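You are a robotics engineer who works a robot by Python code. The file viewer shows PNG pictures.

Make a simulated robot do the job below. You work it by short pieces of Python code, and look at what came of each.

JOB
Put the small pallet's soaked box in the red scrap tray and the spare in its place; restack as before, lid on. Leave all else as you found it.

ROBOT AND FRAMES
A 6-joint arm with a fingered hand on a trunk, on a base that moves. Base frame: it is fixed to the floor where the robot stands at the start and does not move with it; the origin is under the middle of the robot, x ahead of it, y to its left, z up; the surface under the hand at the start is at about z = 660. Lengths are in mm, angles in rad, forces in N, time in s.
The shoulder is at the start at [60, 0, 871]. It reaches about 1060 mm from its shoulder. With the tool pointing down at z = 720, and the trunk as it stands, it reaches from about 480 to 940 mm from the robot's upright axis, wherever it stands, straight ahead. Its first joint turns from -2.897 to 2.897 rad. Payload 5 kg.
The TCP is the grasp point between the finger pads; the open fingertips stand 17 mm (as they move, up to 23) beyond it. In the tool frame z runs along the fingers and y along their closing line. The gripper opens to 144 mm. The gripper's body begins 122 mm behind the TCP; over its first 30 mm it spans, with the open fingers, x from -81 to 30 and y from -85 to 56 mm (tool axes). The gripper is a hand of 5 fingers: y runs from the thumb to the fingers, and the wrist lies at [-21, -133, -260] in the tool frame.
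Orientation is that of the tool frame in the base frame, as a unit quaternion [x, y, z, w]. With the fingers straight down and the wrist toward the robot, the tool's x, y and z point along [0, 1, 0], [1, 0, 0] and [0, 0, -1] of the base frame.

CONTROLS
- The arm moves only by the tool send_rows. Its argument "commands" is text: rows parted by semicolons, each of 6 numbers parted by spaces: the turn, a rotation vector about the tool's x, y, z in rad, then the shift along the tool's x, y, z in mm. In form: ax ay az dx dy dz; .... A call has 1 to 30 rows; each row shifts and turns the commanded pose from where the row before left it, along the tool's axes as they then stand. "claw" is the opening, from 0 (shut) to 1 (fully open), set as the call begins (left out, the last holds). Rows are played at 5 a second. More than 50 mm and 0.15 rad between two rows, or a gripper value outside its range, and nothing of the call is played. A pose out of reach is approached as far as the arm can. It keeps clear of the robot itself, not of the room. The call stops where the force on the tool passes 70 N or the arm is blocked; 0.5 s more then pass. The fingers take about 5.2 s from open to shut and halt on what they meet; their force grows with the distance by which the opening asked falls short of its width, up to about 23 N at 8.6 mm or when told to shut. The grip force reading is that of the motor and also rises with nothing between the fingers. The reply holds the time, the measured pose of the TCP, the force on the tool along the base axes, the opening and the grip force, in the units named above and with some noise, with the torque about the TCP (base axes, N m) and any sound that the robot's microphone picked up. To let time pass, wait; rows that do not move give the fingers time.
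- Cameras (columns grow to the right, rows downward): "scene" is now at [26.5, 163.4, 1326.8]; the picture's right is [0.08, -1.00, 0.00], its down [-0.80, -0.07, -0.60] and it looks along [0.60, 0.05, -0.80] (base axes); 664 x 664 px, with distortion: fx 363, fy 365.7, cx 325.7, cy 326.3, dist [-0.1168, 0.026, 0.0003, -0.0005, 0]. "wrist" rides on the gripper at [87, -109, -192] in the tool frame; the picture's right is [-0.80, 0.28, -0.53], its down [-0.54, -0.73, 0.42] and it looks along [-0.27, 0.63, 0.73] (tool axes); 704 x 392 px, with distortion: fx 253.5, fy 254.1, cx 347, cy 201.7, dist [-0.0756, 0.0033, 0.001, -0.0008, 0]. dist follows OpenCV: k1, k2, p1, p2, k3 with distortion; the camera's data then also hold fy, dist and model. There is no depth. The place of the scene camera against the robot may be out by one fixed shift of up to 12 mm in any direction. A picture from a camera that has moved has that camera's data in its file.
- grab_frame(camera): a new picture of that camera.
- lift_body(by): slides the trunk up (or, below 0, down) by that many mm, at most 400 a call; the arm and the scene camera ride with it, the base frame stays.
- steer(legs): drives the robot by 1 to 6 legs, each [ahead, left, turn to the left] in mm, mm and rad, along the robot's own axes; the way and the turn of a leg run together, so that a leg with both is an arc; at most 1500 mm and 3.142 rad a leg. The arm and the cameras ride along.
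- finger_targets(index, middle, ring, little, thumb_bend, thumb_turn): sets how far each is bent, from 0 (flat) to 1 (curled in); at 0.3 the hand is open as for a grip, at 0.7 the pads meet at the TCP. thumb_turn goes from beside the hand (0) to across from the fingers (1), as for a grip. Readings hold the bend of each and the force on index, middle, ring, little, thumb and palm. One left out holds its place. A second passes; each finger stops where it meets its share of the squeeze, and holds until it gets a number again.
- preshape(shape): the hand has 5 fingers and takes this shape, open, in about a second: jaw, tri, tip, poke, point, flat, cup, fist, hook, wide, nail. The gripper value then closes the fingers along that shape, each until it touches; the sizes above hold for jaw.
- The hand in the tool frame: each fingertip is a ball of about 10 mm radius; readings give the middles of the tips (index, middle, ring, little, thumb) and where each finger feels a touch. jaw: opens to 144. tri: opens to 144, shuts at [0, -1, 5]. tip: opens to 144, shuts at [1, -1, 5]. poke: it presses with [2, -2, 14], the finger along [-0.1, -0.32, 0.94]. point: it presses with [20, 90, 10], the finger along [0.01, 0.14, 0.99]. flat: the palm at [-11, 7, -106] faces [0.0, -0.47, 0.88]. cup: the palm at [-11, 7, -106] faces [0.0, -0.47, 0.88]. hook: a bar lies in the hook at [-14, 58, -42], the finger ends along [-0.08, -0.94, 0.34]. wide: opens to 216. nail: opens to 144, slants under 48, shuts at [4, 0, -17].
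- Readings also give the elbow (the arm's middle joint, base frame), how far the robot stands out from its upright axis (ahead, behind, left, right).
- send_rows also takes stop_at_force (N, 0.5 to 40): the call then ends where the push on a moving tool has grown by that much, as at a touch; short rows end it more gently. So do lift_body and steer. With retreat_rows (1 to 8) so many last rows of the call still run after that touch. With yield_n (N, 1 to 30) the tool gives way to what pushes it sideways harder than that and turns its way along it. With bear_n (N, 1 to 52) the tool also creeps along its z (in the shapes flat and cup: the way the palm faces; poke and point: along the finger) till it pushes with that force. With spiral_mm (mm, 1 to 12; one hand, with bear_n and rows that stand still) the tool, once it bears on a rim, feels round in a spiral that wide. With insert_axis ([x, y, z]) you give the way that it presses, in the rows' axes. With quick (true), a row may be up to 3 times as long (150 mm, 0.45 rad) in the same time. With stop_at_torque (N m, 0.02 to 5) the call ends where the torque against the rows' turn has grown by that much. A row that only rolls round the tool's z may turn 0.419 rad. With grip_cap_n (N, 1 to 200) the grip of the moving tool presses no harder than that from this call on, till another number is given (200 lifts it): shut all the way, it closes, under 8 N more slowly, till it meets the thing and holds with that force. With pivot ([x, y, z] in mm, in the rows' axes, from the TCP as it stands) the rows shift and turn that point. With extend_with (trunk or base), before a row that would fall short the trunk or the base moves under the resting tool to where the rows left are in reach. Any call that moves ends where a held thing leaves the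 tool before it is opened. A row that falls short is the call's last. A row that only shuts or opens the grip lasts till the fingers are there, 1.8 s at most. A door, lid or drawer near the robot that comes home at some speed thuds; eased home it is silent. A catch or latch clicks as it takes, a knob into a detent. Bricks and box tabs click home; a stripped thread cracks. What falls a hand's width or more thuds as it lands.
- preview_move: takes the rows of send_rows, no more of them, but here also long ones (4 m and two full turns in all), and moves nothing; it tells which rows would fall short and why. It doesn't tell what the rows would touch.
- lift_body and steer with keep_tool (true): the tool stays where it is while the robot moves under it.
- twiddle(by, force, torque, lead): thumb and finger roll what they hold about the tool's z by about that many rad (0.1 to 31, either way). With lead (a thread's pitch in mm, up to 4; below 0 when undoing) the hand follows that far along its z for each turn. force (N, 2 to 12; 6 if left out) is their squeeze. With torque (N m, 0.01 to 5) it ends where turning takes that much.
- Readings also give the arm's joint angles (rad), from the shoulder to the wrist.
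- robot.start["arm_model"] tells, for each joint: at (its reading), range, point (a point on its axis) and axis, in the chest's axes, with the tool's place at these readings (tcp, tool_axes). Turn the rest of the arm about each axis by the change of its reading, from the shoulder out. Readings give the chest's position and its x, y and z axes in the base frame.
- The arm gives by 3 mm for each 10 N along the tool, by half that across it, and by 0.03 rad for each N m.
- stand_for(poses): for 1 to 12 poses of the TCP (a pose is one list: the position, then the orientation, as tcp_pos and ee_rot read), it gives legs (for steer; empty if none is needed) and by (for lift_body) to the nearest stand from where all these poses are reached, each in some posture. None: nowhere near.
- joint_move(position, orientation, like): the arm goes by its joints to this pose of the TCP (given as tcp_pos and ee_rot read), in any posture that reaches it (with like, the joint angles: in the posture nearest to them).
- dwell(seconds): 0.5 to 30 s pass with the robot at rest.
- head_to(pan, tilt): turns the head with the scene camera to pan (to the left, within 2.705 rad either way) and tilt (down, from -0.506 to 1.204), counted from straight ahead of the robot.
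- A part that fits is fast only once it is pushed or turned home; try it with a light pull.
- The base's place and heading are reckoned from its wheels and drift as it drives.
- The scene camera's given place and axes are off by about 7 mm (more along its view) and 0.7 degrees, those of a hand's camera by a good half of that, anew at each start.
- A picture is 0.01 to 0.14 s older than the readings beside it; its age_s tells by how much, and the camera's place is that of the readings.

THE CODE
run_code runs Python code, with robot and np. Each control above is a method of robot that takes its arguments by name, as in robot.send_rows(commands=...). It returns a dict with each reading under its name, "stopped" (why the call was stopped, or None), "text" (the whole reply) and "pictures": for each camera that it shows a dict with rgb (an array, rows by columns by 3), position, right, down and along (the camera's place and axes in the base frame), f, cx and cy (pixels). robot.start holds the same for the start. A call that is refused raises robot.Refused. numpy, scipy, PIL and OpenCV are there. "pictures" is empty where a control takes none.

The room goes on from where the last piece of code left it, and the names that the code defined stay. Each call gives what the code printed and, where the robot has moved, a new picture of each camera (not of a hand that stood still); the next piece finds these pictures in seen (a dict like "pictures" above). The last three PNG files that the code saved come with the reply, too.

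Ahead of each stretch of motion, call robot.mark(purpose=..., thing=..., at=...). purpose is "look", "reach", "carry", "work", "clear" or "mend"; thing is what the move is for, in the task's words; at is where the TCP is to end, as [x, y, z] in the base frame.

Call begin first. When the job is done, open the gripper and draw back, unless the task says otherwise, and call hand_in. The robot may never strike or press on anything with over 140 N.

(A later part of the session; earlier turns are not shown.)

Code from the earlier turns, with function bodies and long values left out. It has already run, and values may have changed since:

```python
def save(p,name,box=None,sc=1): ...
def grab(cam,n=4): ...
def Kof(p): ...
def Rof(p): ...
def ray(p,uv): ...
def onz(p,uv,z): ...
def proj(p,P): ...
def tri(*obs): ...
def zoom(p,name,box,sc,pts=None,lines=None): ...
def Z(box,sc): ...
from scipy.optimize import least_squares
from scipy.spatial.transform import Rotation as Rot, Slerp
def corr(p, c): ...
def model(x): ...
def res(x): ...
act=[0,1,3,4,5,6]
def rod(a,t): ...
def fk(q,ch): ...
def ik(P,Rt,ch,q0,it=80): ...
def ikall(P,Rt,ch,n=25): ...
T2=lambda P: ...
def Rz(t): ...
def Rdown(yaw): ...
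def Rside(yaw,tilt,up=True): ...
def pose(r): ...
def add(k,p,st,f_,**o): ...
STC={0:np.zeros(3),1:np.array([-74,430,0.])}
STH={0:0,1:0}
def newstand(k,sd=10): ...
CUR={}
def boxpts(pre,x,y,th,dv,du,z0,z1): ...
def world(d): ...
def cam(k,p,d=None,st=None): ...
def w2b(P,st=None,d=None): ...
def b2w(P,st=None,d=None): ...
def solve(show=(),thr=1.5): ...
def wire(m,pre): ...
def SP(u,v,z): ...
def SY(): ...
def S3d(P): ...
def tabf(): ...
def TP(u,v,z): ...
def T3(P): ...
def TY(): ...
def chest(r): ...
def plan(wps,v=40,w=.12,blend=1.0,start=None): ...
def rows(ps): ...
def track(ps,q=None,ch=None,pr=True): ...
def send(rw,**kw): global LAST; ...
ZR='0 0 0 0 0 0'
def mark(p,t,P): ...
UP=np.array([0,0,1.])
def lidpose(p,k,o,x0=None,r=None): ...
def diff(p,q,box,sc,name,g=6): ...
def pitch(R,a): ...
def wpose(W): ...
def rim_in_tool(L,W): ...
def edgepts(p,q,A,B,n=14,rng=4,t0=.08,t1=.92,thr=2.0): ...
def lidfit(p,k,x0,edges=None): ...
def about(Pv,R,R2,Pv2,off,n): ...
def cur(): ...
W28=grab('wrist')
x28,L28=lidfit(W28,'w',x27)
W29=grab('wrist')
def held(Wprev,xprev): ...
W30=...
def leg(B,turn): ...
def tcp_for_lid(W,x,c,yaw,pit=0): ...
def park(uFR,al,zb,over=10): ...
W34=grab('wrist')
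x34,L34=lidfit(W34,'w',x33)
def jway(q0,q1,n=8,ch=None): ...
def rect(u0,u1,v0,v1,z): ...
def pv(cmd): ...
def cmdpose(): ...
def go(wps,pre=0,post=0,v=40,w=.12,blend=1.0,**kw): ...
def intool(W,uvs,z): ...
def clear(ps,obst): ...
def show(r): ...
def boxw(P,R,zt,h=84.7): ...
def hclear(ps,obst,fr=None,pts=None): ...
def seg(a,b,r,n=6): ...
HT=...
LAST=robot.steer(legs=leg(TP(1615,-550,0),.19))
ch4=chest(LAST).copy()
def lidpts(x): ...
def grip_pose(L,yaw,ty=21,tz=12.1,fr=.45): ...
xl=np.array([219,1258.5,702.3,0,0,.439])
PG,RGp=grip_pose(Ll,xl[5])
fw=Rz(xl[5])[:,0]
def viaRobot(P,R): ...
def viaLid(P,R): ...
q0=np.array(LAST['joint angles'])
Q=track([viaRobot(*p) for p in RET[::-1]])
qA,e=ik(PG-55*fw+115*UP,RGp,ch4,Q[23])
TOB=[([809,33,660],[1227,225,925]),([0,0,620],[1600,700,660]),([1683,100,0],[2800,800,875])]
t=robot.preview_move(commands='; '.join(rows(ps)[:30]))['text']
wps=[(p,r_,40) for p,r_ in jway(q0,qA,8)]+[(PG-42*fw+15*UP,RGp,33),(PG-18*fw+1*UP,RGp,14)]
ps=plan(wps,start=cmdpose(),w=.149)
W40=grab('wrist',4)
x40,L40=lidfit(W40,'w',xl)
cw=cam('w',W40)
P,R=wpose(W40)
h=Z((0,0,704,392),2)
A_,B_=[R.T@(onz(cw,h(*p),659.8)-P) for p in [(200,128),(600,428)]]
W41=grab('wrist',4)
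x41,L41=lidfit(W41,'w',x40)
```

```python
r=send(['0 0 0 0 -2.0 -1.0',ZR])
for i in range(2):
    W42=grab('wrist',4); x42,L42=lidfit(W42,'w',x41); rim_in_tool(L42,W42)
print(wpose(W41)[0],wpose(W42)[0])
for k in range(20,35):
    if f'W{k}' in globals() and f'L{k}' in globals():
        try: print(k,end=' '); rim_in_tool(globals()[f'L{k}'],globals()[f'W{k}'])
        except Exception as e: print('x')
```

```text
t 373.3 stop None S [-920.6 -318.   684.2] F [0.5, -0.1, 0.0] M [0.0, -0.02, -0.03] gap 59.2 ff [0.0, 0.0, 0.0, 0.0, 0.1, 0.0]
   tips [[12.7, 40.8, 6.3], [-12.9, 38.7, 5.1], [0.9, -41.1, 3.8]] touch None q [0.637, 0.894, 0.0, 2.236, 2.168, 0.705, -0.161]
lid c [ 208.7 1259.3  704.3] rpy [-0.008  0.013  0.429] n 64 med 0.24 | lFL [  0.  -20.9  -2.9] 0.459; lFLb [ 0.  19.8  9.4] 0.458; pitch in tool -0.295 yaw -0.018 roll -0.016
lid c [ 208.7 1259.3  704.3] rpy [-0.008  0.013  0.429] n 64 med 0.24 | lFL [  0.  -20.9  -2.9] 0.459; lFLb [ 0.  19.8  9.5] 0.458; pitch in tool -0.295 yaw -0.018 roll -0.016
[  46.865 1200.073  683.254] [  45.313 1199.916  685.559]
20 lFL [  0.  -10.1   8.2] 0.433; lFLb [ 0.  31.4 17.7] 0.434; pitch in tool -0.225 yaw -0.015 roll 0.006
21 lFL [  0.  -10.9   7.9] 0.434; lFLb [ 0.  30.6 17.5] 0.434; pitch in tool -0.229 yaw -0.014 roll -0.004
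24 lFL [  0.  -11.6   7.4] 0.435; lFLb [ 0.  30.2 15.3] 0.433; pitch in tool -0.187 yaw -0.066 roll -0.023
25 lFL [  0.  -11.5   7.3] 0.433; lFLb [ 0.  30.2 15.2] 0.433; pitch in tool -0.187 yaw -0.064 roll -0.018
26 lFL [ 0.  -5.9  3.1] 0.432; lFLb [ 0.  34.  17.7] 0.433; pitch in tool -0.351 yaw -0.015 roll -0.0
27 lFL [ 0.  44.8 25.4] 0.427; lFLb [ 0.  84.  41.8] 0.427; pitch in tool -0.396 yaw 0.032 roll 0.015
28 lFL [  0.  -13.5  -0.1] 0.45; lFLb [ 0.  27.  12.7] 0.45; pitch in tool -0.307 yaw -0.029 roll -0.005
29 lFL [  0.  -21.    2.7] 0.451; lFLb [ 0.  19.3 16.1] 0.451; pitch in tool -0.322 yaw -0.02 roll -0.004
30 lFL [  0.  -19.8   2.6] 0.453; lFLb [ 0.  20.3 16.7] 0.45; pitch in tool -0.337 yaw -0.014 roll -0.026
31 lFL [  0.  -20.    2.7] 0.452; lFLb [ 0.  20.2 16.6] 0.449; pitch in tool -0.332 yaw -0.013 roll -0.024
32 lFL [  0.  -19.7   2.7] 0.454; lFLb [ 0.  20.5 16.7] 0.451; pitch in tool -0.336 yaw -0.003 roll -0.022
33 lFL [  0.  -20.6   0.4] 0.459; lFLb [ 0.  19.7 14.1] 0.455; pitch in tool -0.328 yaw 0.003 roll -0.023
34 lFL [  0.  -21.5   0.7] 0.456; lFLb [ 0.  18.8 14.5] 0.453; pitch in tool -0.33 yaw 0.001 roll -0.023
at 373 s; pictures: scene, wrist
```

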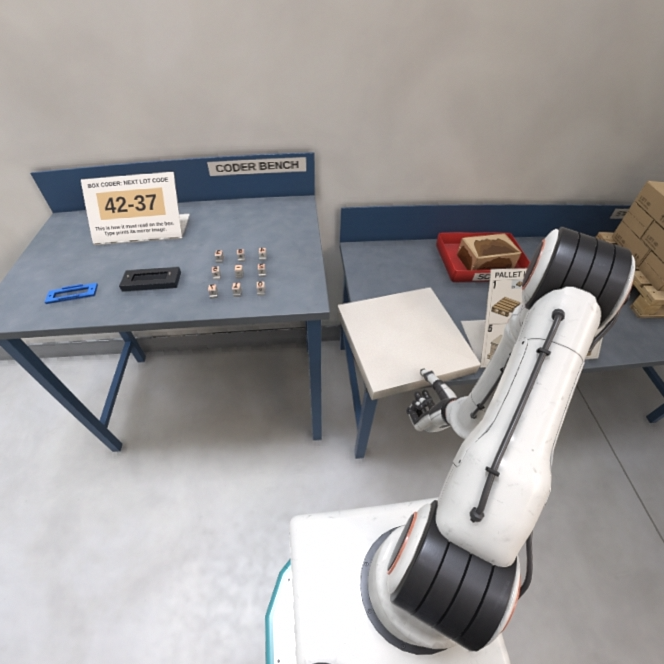

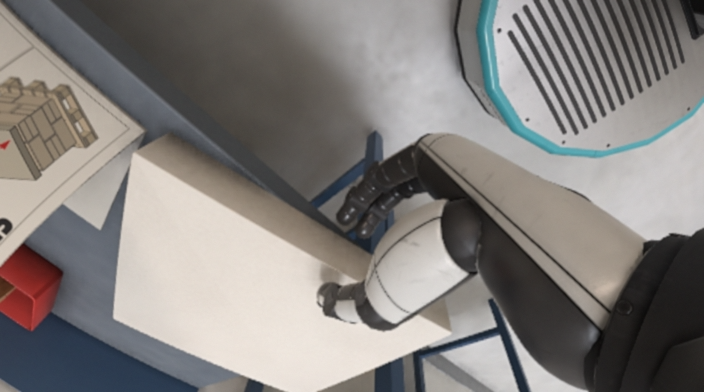

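```python
DE=[('lFR','lBR',.05,.95),('lBR','lBL',.05,.95),('lBL','lFL',.05,.7),('lFR','lFL',.03,.48),('lFRb','lFLb',.03,.42),('lFR','lFL',.85,.97),('lBL','lFL',.9,.99)]
def lidfit3(p,k,x0,edges=DE,free=(0,1,5)):
    q=cam(k,p); x=np.array(x0,float); free=list(free)
    for rng in (7,3,3):
        M=lidpts(x); E=[(j,a_,b_,*e) for j,(a_,b_,t0,t1) in enumerate(edges) for e in edgepts(p,q,M[a_],M[b_],10,rng,t0,t1)]
        def rs(y):
            xx=x.copy(); xx[free]=y; M=lidpts(xx); U=proj(q,[M[a_]+(M[b_]-M[a_])*t for j,a_,b_,t,u,nn in E]); return np.array([(U[i]-e[4])@e[5] for i,e in enumerate(E)])
        f=least_squares(rs,x[free],x_scale='jac',loss='soft_l1',f_scale=.4); x[free]=f.x
    J=np.array([e[0] for e in E]); print(x.round(3),[ (int((J==j).sum()),round(float(np.median(f.fun[J==j])),2)) for j in range(len(edges)) if (J==j).any()])
    return x,lidpts(x)
for W_ in (W40,W41,W42):
    x_,L_=lidfit3(W_,'w',np.r_[213.5,1259.5,702.2,-.002,.005,.434]); rim_in_tool(L_,W_)
x_,L_=lidfit3(W34,'w',x34); rim_in_tool(L_,W34)
x_,L_=lidfit3(W28,'w',x28); rim_in_tool(L_,W28)
zoom(cam('w',W28),'a.png',(280,150,460,350),5); zoom(cam('w',W42),'b.png',(280,150,460,350),5); zoom(cam('w',W30),'c.png',(280,150,460,350),5)
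```

```text
[ 213.427 1259.656  702.2     -0.002    0.005    0.435] [(10, -0.01), (8, -0.0), (6, 0.9), (10, 0.19), (10, -0.66), (10, 0.1), (10, -1.44)]
lFL [  0.  -22.1  10.8] 0.461; lFLb [ 0.  18.6 23.4] 0.46; pitch in tool -0.302 yaw -0.025 roll -0.012
[ 214.472 1258.847  702.2     -0.002    0.005    0.435] [(10, -0.14), (8, -0.18), (6, 0.8), (10, 0.24), (10, -0.78), (10, 0.2), (10, -2.04)]
lFL [  0.  -21.    0.7] 0.45; lFLb [ 0.  19.7 13.4] 0.449; pitch in tool -0.303 yaw -0.024 roll -0.012
[ 212.898 1258.906  702.2     -0.002    0.005    0.435] [(10, 0.08), (8, -0.1), (7, 0.78), (10, 0.03), (10, -0.59), (10, 0.08), (10, -2.18)]
lFL [  0.  -18.8   1.5] 0.45; lFLb [ 0.  21.8 14.2] 0.449; pitch in tool -0.302 yaw -0.024 roll -0.012
[ 224.173 1252.689  702.198   -0.002    0.005    0.418] [(10, 0.02), (7, 0.21), (5, 1.0), (10, 0.23), (10, -0.77), (10, 0.06), (10, -0.26)]
lFL [  0.  -21.5   0.6] 0.456; lFLb [ 0.  18.8 14.4] 0.453; pitch in tool -0.33 yaw 0.002 roll -0.023
[ 687.552  199.212 1016.21    -0.       0.002    0.174] [(10, 0.1), (9, 0.2), (7, 0.4), (10, 0.25), (10, -0.5), (10, 0.0), (10, 0.05)]
lFL [  0.  -13.5  -0.1] 0.45; lFLb [ 0.  27.1 12.7] 0.451; pitch in tool -0.307 yaw -0.028 roll -0.005
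at 373 s; pictures: a.png, b.png, c.png
```

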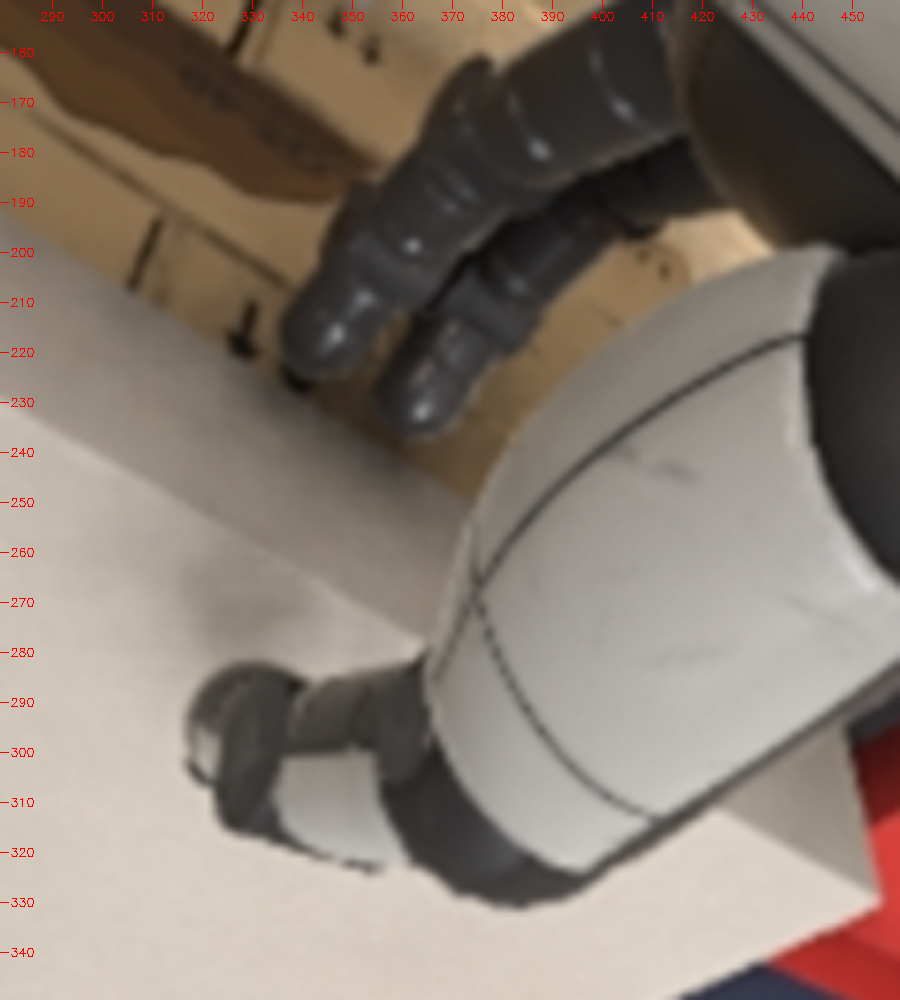

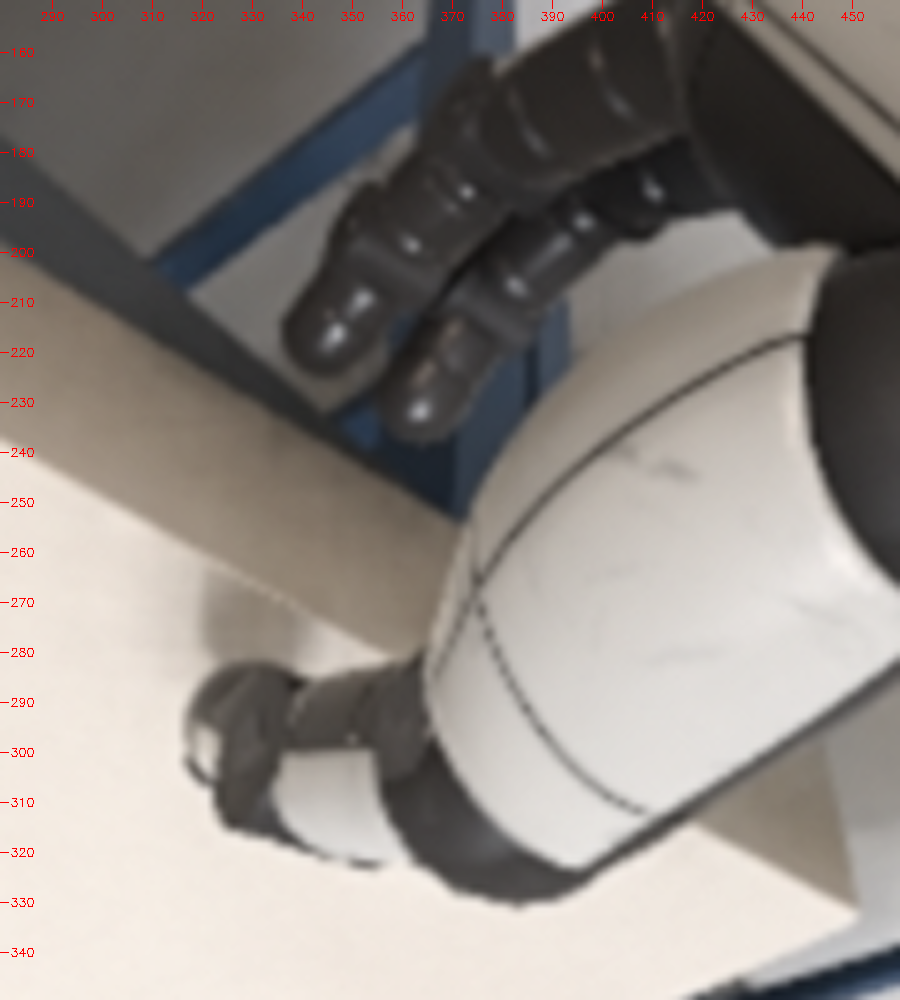

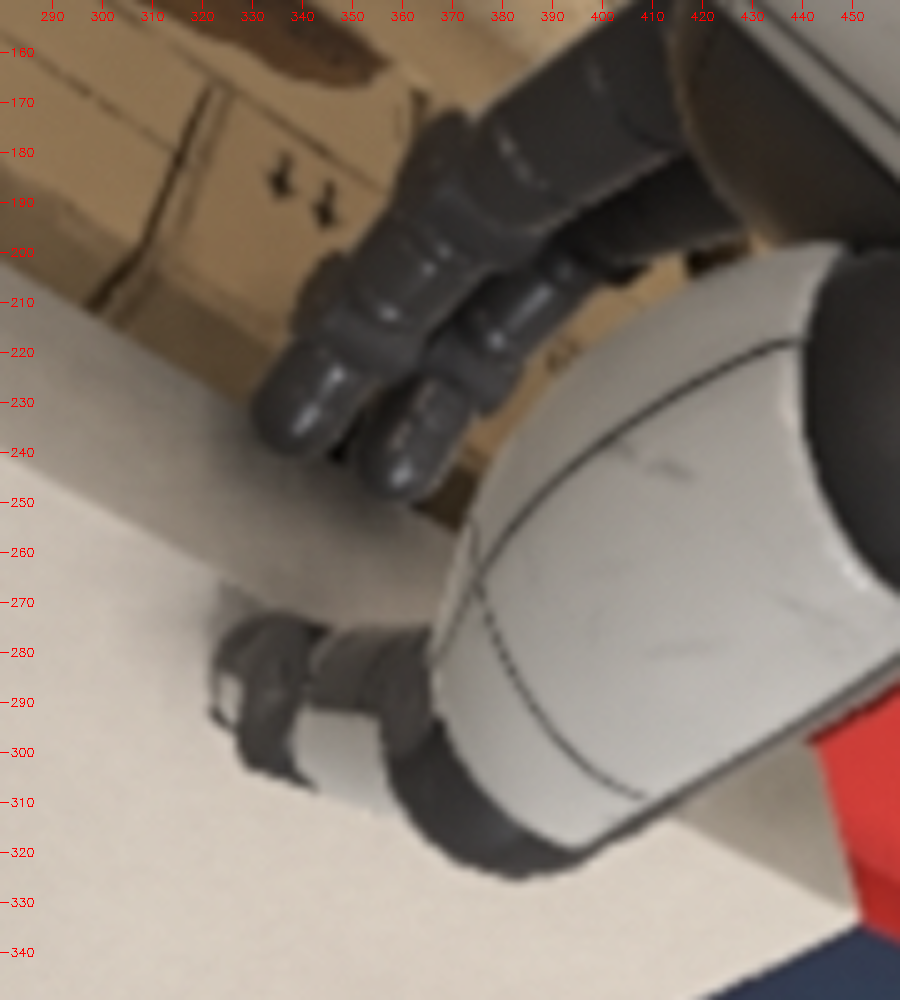

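```python
r=send(['0 0 0 0 0.6 1.4']+[ZR]*11,claw=0)
W43=grab('wrist',4); x43,L43=lidfit3(W43,'w',np.r_[214.5,1259.5,702.2,-.002,.005,.434]); rim_in_tool(L43,W43)
x_,L_=lidfit3(W43,'w',x43,DE[:-1],range(6)); rim_in_tool(L_,W43)
zoom(cam('w',W43),'a.png',(280,150,460,350),5); zoom(cam('w',W29),'b.png',(280,150,460,350),5)
```

```text
t 376.2 stop None S [-921.9 -317.9  685.8] F [0.2, -0.4, 3.2] M [0.0, 0.1, 0.02] gap 32.3 ff [5.3, 7.0, 0.0, 0.1, 12.7, 0.1]
   tips [[12.6, 22.2, 4.3], [-11.2, 26.4, 4.9], [0.2, -28.7, 3.1]] touch [[17.1, 21.8, 15.5], [-9.2, 22.5, 14.8], None, None, [-0.1, -20.7, 7.6]] q [0.634, 0.892, 0.0, 2.232, 2.166, 0.7, -0.152]
[ 216.588 1257.995  702.2     -0.002    0.005    0.434] [(10, -0.01), (8, -0.85), (7, 0.17), (10, 0.23), (10, -0.73), (10, 0.08), (10, 0.95)]
lFL [  0.  -18.4   1.9] 0.448; lFLb [ 0.  22.2 14.7] 0.448; pitch in tool -0.304 yaw -0.024 roll -0.012
[ 218.348 1258.144  701.785    0.001   -0.003    0.437] [(10, -0.04), (8, 0.09), (6, -0.03), (10, 0.09), (10, -0.35), (10, 0.09)]
lFL [  0.  -17.3   4. ] 0.445; lFLb [ 0.  23.2 17. ] 0.445; pitch in tool -0.312 yaw -0.027 roll -0.01
at 376 s; pictures: scene, wrist, a.png, b.png
```

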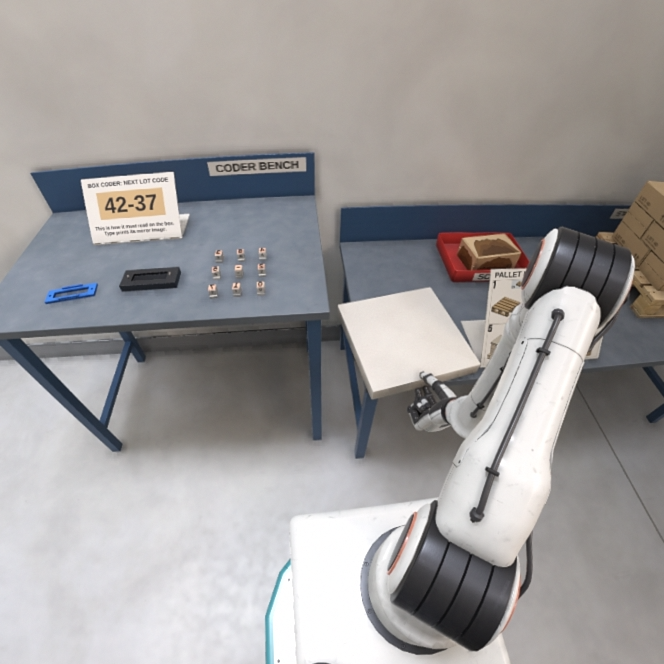

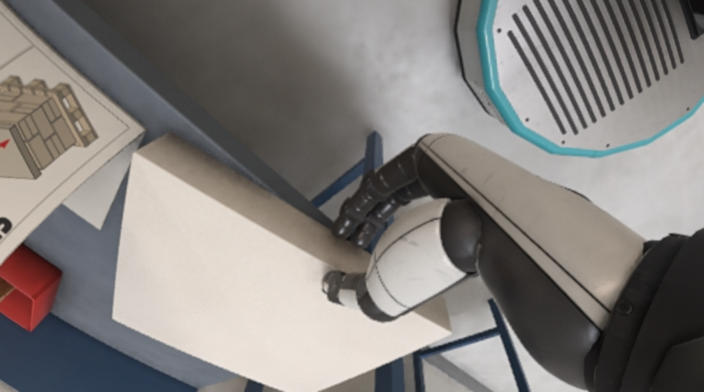

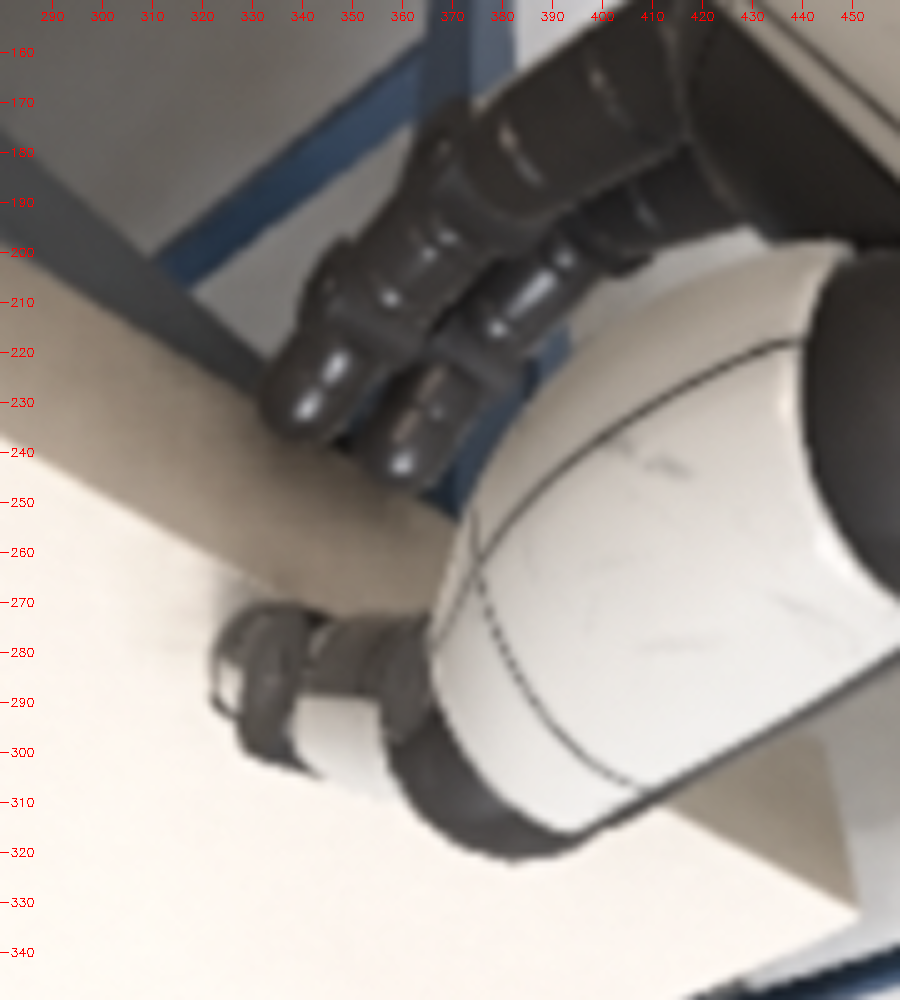

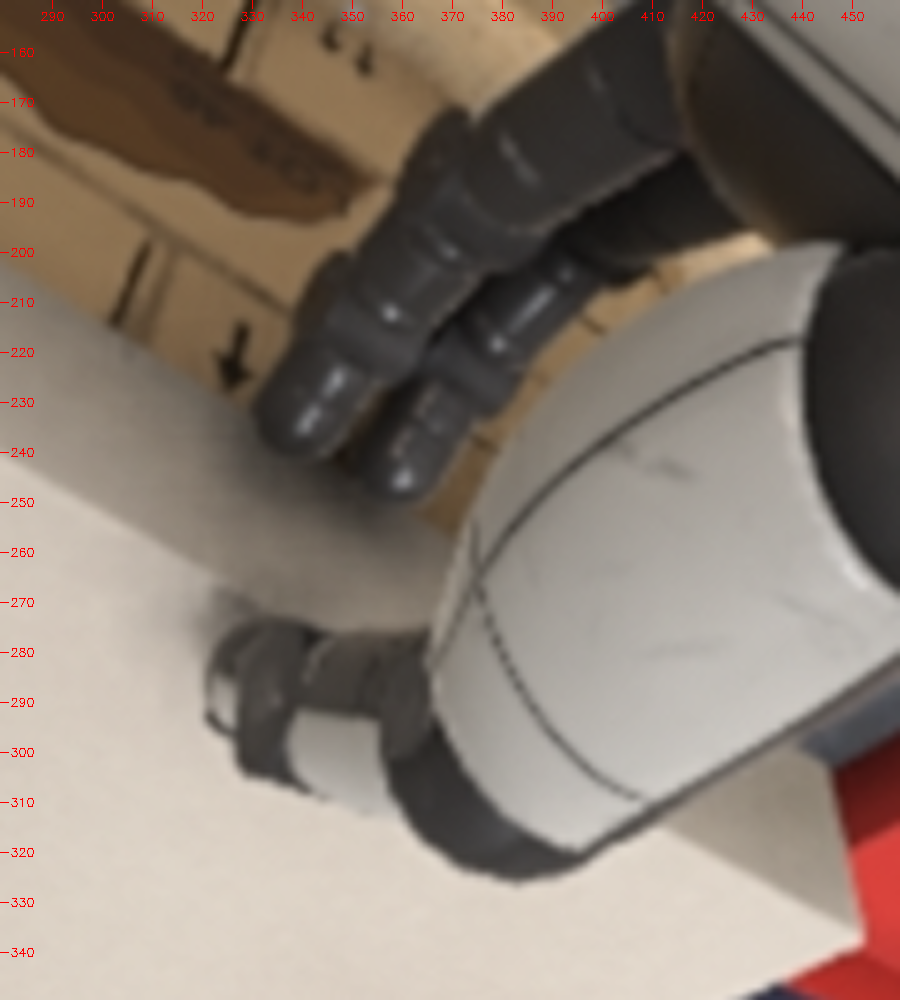

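```python
Pc,Rc=cmdpose()
mark('carry','lid',Pc+[0,0,400])
r=go([(Pc+8*UP,Rc,2),(Pc+22*UP,Rc,4)],blend=0,post=1)
def held2(Wprev,xprev,edges=None):
    W=grab('wrist',3); P1,R1=wpose(Wprev); P2,R2=wpose(W)
    x=np.r_[P2+R2@R1.T@(xprev[:3]-P1),Rot.from_matrix(R2@R1.T@Rot.from_euler('xyz',xprev[3:]).as_matrix()).as_euler('xyz')]
    x,L=lidfit3(W,'w',x,edges or DE[:-1],range(6)); rim_in_tool(L,W); return W,x,L
W44,x44,L44=held2(W43,x_)
print({n:round(v[2],1) for n,v in L44.items() if n[-1]=='b'})
zoom(cam('w',W44),'a.png',(280,150,460,350),5); zoom(cam('w',W44),'b.png',(0,0,704,392),2,lines=wire(L44,'l'))
```

```text
t 378.1 stop None S [-920.5 -319.5  707.5] F [-0.3, 0.3, -0.7] M [-0.09, 0.2, -0.02] gap 29.2 ff [10.1, 12.2, 0.0, 0.0, 19.0, 0.0]
   tips [[11.7, 23.8, 6.0], [-11.7, 27.2, 6.2], [-0.9, -26.7, 4.4]] touch [[17.3, 23.0, 17.3], [-7.8, 23.1, 17.2], None, None, [-0.4, -18.9, 6.6]] q [0.635, 0.822, 0.0, 2.267, 2.136, 0.667, -0.096]
   true S [-920.9 -317.5  707.4] rot err [ 0.002  0.005 -0.001]
[ 216.077 1257.107  725.107   -0.023   -0.022    0.425] [(10, -0.07), (8, -0.0), (6, 0.02), (10, 0.02), (10, -0.02), (10, 0.03)]
lFL [  0.  -15.5   3.8] 0.449; lFLb [ 0.  24.7 17.8] 0.445; pitch in tool -0.336 yaw -0.013 roll -0.029
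{'lFLb': np.float64(675.0), 'lFRb': np.float64(682.7), 'lBRb': np.float64(690.2), 'lBLb': np.float64(682.4)}
at 378 s; pictures: scene, wrist, a.png, b.png
```

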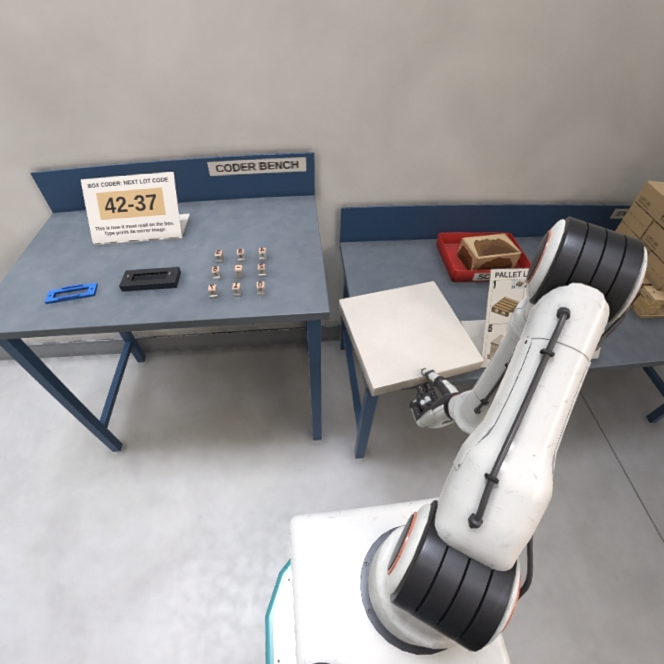

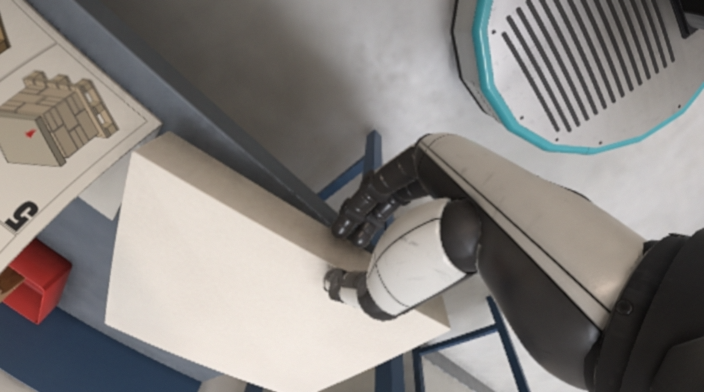

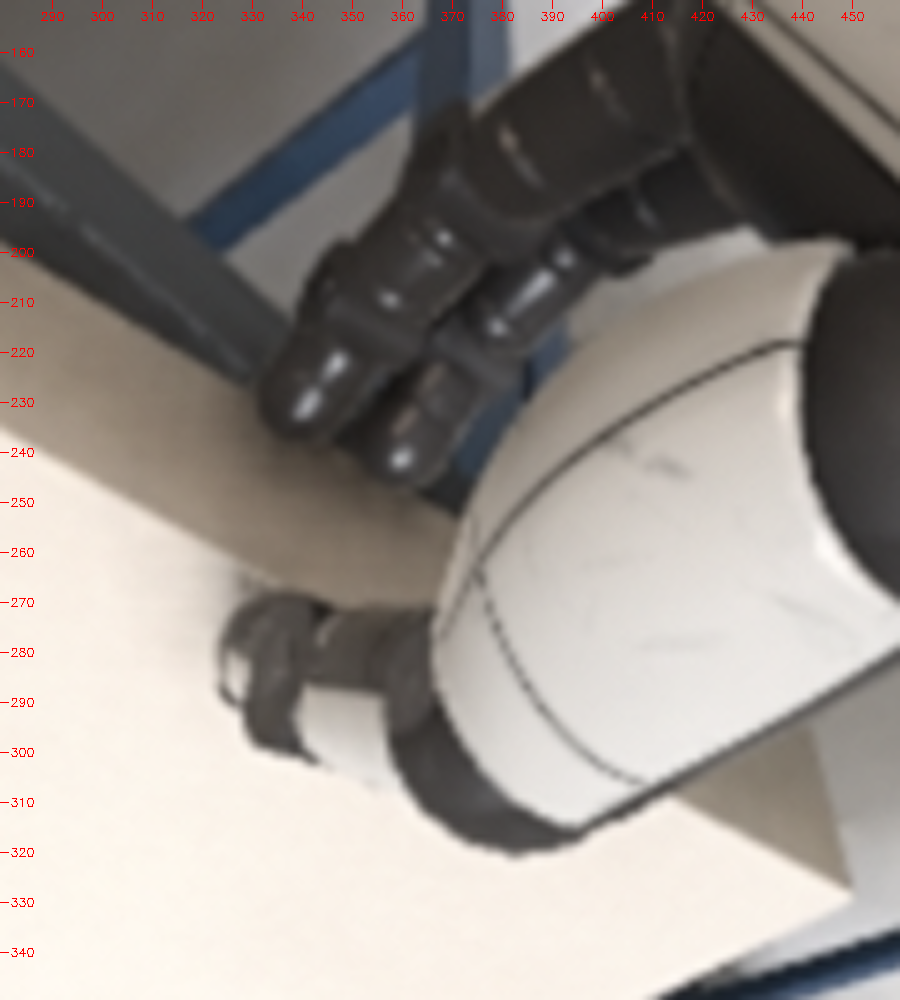

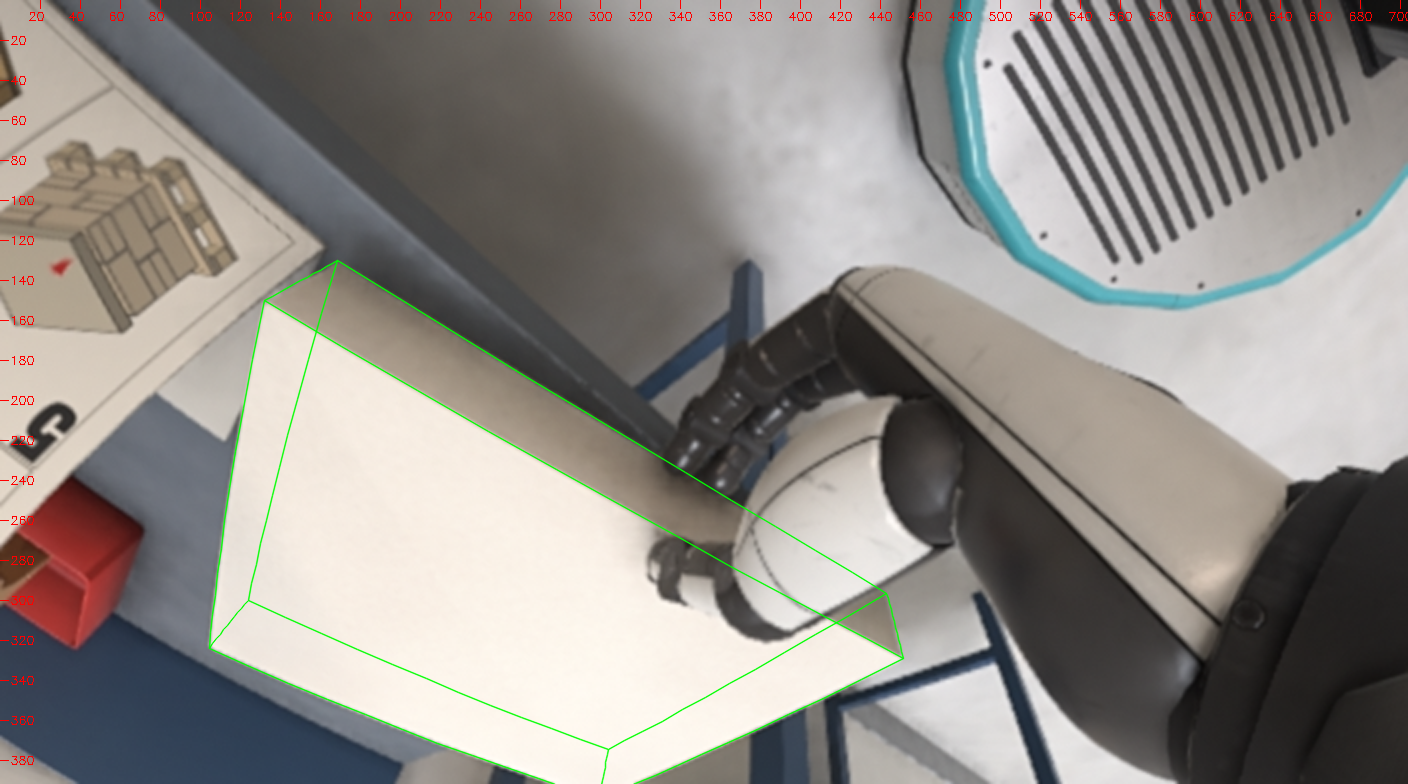

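```python
d_=np.pi/180
wps=[(*tcp_for_lid(W44,x44,*park(1254,9*d_,790)),14),(*tcp_for_lid(W44,x44,*park(1258,8.5*d_,975)),20),(*tcp_for_lid(W44,x44,*park(1240,9*d_,1068,-10)),18)]
ps=plan(wps,start=cmdpose()); Q=track(ps)
P44,R44=wpose(W44); LT=np.array([R44.T@(a+(b-a)*t-P44) for a,b in wire(L44,'l') for t in np.linspace(0,1,12)])
hclear(ps,TOB,fr=T3,pts=LT)
t=robot.preview_move(commands='; '.join(rows(ps)[:30]))['text']; print(t[:60])
assert t.startswith('every')
mark('carry','lid',wps[-1][0])
r=go(wps)
W45,x45,L45=held2(W44,x44)
print({n:round(float(v[2]),1) for n,v in L45.items() if n[-1]=='b'})
print(chest(LAST),SY(),leg(TP(690,-345,0),-.265))
```

```text
25 rows; err 0.0001 max step 0.14 min [ 0.59 -0.12  2.18  0.39  0.45 -0.11] max [0.63 0.83 2.41 2.14 0.85 1.81] end [ 0.6  -0.12  2.18  0.39  0.85  1.81]
hand clearances [(23.9, 0), (15.7, 0), (40.0, 13)]
every row is in reach
fingertips at the last pose, as now be
t 383.6 stop None S [-915.7 -293.8 1096.7] F [0.3, -0.2, -2.1] M [-0.07, 0.17, 0.01] gap 29.7 ff [10.6, 14.3, 0.1, 0.1, 20.6, 0.0]
   tips [[11.7, 23.8, 6.0], [-12.7, 27.4, 6.3], [0.1, -28.7, 3.6]] touch [[17.2, 22.0, 16.0], [-8.1, 23.0, 16.7], None, None, [0.2, -20.2, 6.3]] q [0.604, -0.126, 0.0, 2.18, 0.382, 0.853, 1.815]
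   true S [-916.  -291.6 1097.5] rot err [-0.004  0.001 -0.002]
[ 243.817 1255.448 1108.536    0.021    0.015    0.422] [(10, -0.0), (8, -0.01), (6, -0.04), (10, -0.0), (10, -0.06), (10, 0.02)]
lFL [  0.  -16.2   3.9] 0.445; lFLb [ 0.  24.2 17.4] 0.445; pitch in tool -0.323 yaw -0.025 roll -0.009
{'lFLb': 1072.2, 'lFRb': 1065.0, 'lBRb': 1059.8, 'lBLb': 1066.9}
[-534.2   1241.7   1110.5      0.275] 0.18432628471266999 [[335.49197958018897, -897.378279001301, -0.265]]
at 384 s; pictures: scene, wrist
```

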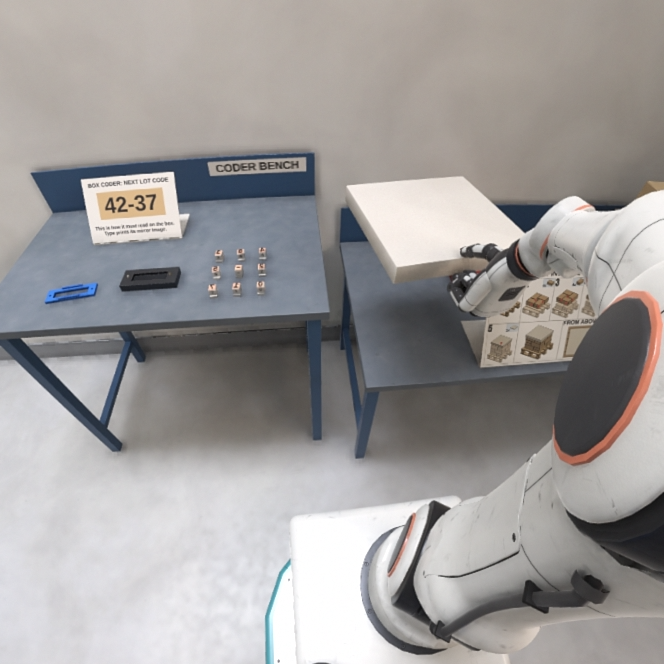

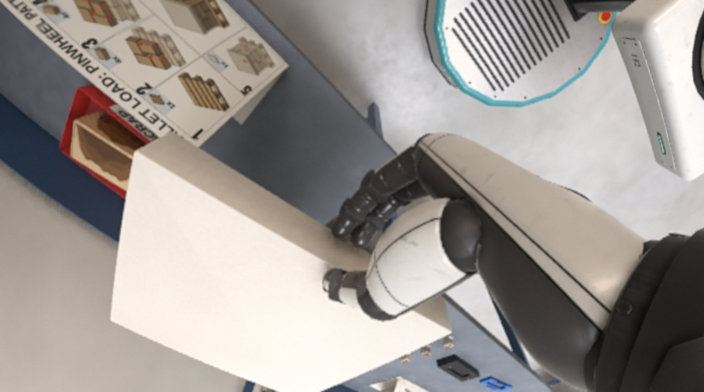

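```python
LAST=robot.dwell(seconds=2); show(LAST)
W46,x46,L46=held2(W45,x45)
zoom(cam('w',W44),'a.png',(280,150,460,350),5); zoom(cam('w',W46),'b.png',(280,150,460,350),5)
print(LAST['text'])
```

```text
t 385.6 stop None S [-915.6 -294.3 1096.8] F [0.3, 0.3, -1.7] M [-0.08, 0.21, -0.01] gap 29.7 ff [10.7, 14.3, 0.0, 0.1, 20.6, 0.0]
   tips [[11.7, 23.8, 6.0], [-12.7, 27.4, 6.3], [0.1, -28.7, 3.6]] touch [[16.7, 22.4, 16.9], [-7.9, 23.2, 16.4], None, None, [-0.8, -19.7, 7.7]] q [0.604, -0.127, 0.0, 2.182, 0.384, 0.853, 1.813]
[ 241.828 1255.585 1107.656    0.022    0.015    0.423] [(10, -0.0), (8, -0.01), (6, -0.01), (10, -0.0), (10, -0.1), (10, 0.01)]
lFL [  0.  -16.2   3.9] 0.445; lFLb [ 0.  24.2 17.4] 0.445; pitch in tool -0.323 yaw -0.025 roll -0.009
time_s: 385.6
tcp_pos: [70.4, 1198.7, 1096.8]
ee_rot: [0.675, -0.457, 0.313, -0.487]
force: [0.3, 0.3, -1.7]
mean force: [-0.05, 0.05, -1.02]
moment: [-0.08, 0.21, -0.01]
finger_gap: 29.7
grip_force: 22.8
shape: tri
bend: [0.63, 0.61, 1.0, 1.0, 0.61, 1.0]
finger forces: [10.7, 14.3, 0.0, 0.1, 20.6, 0.0]
fingertips: [[11.7, 23.8, 6.0], [-12.7, 27.4, 6.3], [-34.9, -5.4, -92.7], [-53.7, -8.3, -99.7], [0.1, -28.7, 3.6]]
touch: [[16.7, 22.4, 16.9], [-7.9, 23.2, 16.4], -, -, [-0.8, -19.7, 7.7]]
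joint angles: [0.604, -0.127, 0.0, 2.182, 0.384, 0.853, 1.813]
elbow: [-481.8, 1259.7, 1466.0]
trunk travel left (down, up): [-520.0, 70.0]
robot x, y, heading: [-534.8, 1243.1, 0.277]
stands out: [602.0, 319.0, 319.0, 333.0]
chest position: [-534.3, 1241.7, 1110.5]
chest axes: [[0.9624, 0.2716, -0.0005], [-0.2716, 0.9624, 0.0001], [0.0005, 0.0001, 1.0]]
head pan, tilt: [-0.099, 0.848]
at 386 s; pictures: scene, wrist, a.png, b.png
```

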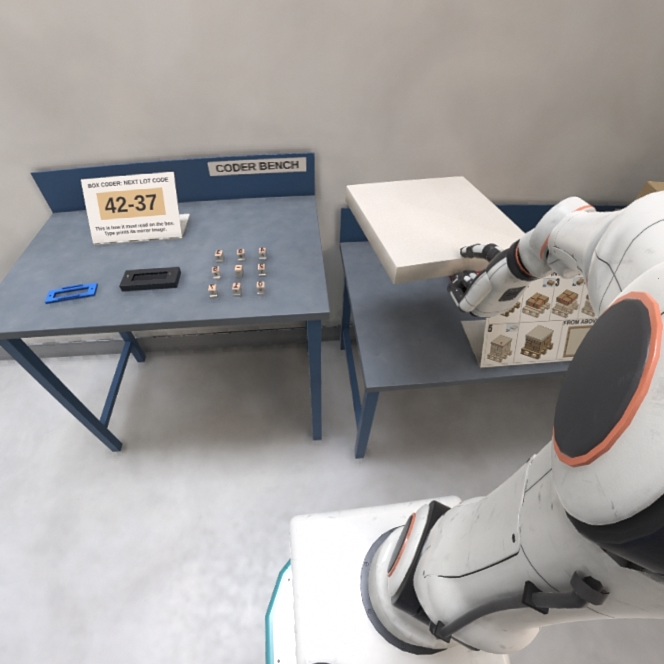

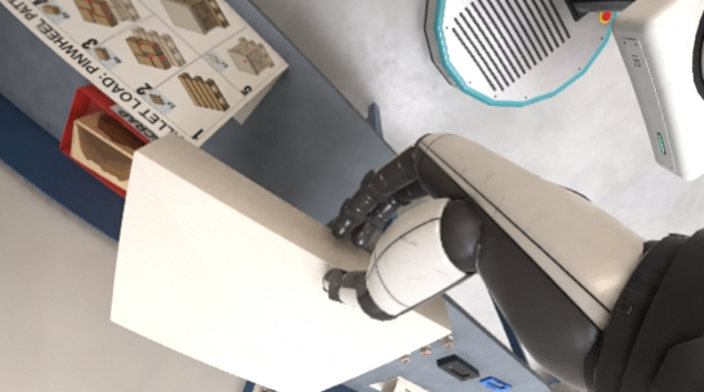

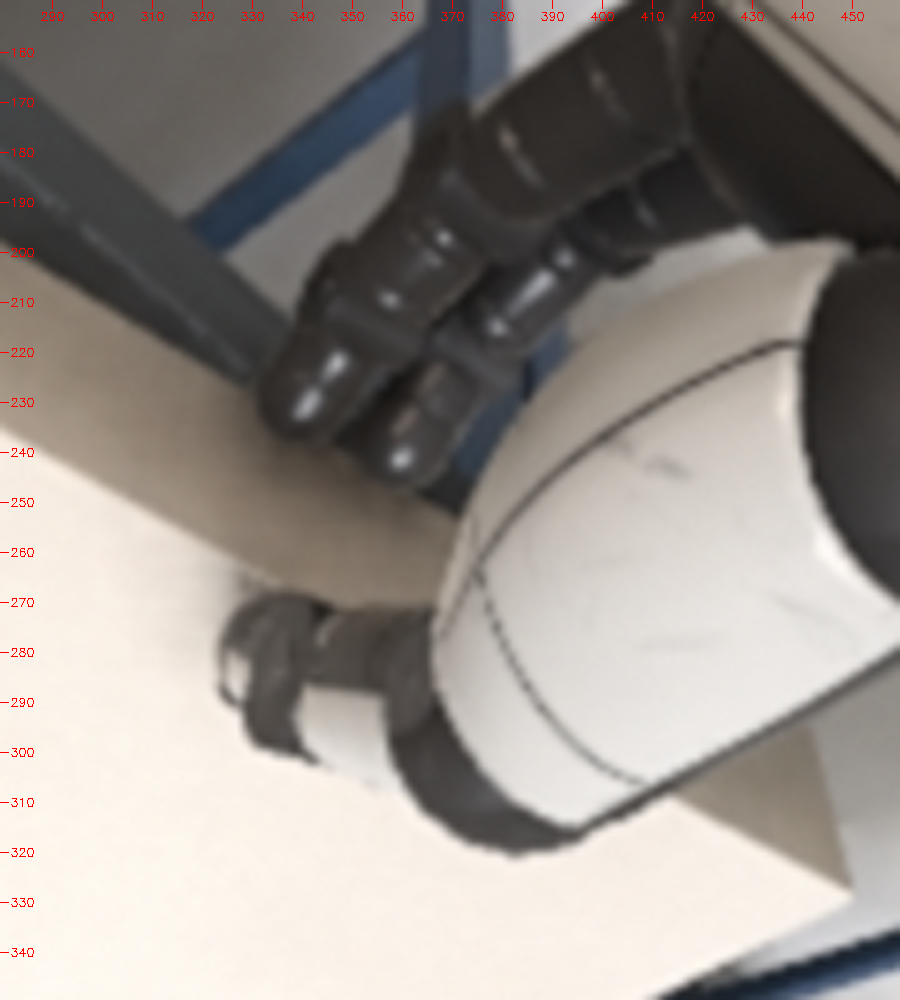

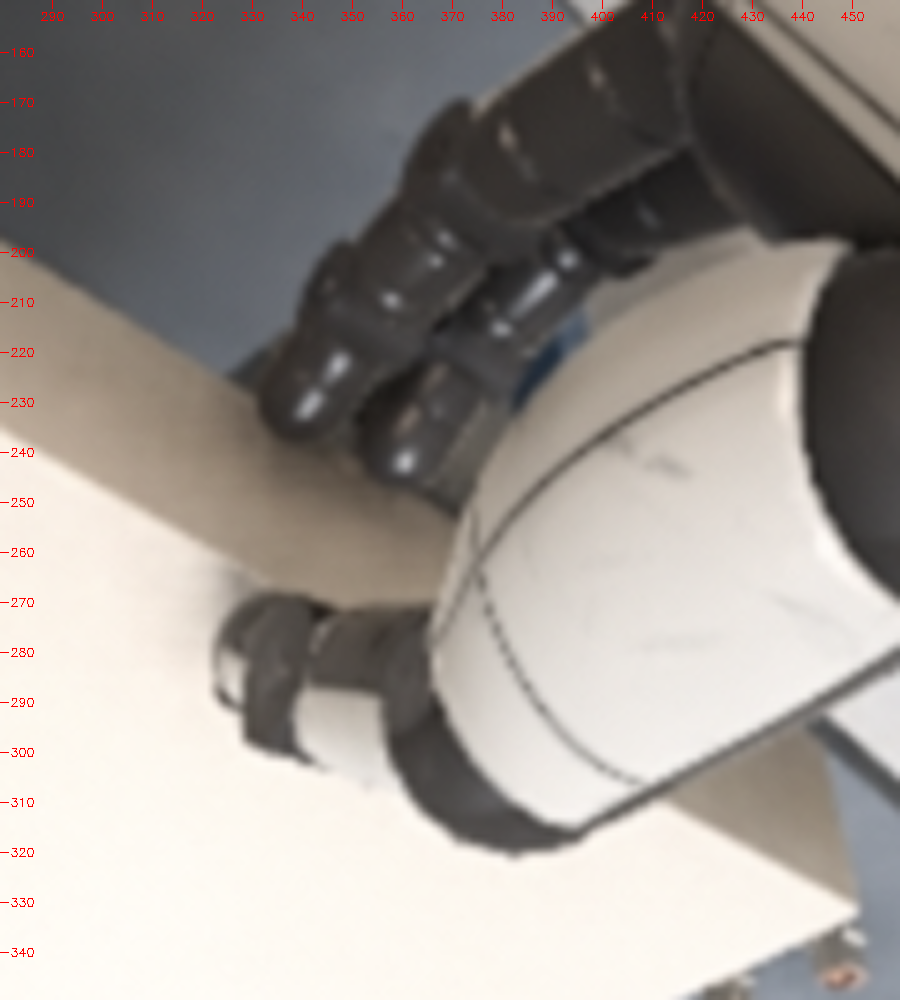

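```python
mark('carry','lid',SP(140,-20,1097))
LAST=robot.steer(legs=leg(TP(680,-348,0),-.265)); show(LAST); print(chest(LAST), T3(np.r_[chest(LAST)[:2],0]))
ch5=chest(LAST).copy(); STC[5]=np.r_[ch5[:2],0]; STH[5]=ch5[3]; newstand(5,30)
for k in ('ox','oy','ot'): CUR[k+'5']=CUR[k+'3']
ST=5
W47,x47,L47=held2(W46,x46); s5=grab('scene',6)
m=world(CUR); names=['pFL','pFR','pFLb','pFRb','s0L','s0R','g0','g1','tFR','cR','cRt','cLt','cL','tBL','nR','nM','nL']
zoom(cam('s',s5),'a.png',(280,130,560,420),4,pts=w2b([m[n] for n in names]))
zoom(cam('w',W47),'b.png',(0,0,704,392),2,pts=w2b([m[n] for n in names]))
print({n:S3d(w2b(m[n])).round(1).tolist() for n in names+['s1L','s1R','s2L','s2R','g2','h1','h2']})
```

```text
t 390.6 stop None S [ 140.6  -65.4 1097.9] F [-1.0, 0.3, -0.9] M [0.0, 0.21, -0.04] gap 28.0 ff [10.4, 15.3, 0.0, 0.0, 19.4, 0.1]
   tips [[11.6, 21.7, 5.4], [-12.3, 25.7, 4.4], [-0.5, -28.7, 4.6]] touch [[17.4, 20.8, 17.6], [-6.9, 22.9, 15.8], None, None, [1.3, -21.0, 6.7]] q [0.611, -0.124, 0.0, 2.18, 0.396, 0.864, 1.791]
[ -82.3    409.4   1109.7     -0.001] [ 697.27  -349.648    0.   ]
[ 670.193  213.241 1105.009    0.015    0.038    0.163] [(10, -0.05), (9, 0.09), (8, -0.06), (10, 0.18), (10, -0.2), (10, 0.01)]
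lFL [  0.  -17.    5.6] 0.443; lFLb [ 0.  23.7 17.9] 0.441; pitch in tool -0.295 yaw -0.033 roll -0.022
{'pFL': [-38.0, -38.2, 759.3], 'pFR': [359.5, -38.2, 759.3], 'pFLb': [-38.0, -38.2, 661.0], 'pFRb': [359.5, -38.2, 661.0], 's0L': [0.0, 0.0, 759.3], 's0R': [321.6, 0.0, 759.3], 'g0': [194.6, 0.0, 759.3], 'g1': [194.6, 0.0, 844.0], 'tFR': [502.6, -190.1, 661.0], 'cR': [-307.6, -216.6, 663.0], 'cRt': [-317.8, -66.6, 921.7], 'cLt': [-732.9, -94.3, 923.6], 'cL': [-725.2, -243.6, 663.0], 'tBL': [-1127.5, 386.9, 661.0], 'nR': [340.1, -3.2, 758.1], 'nM': [161.5, -3.0, 757.4], 'nL': [-18.4, -3.1, 758.1], 's1L': [0.0, 0.0, 844.0], 's1R': [321.6, 0.0, 844.0], 's2L': [0.0, 0.0, 928.6], 's2R': [321.6, 0.0, 928.6], 'g2': [194.6, 0.0, 928.6], 'h1': [127.0, 0.0, 844.0], 'h2': [127.0, 0.0, 928.6]}
at 391 s; pictures: scene, wrist, a.png, b.png
```

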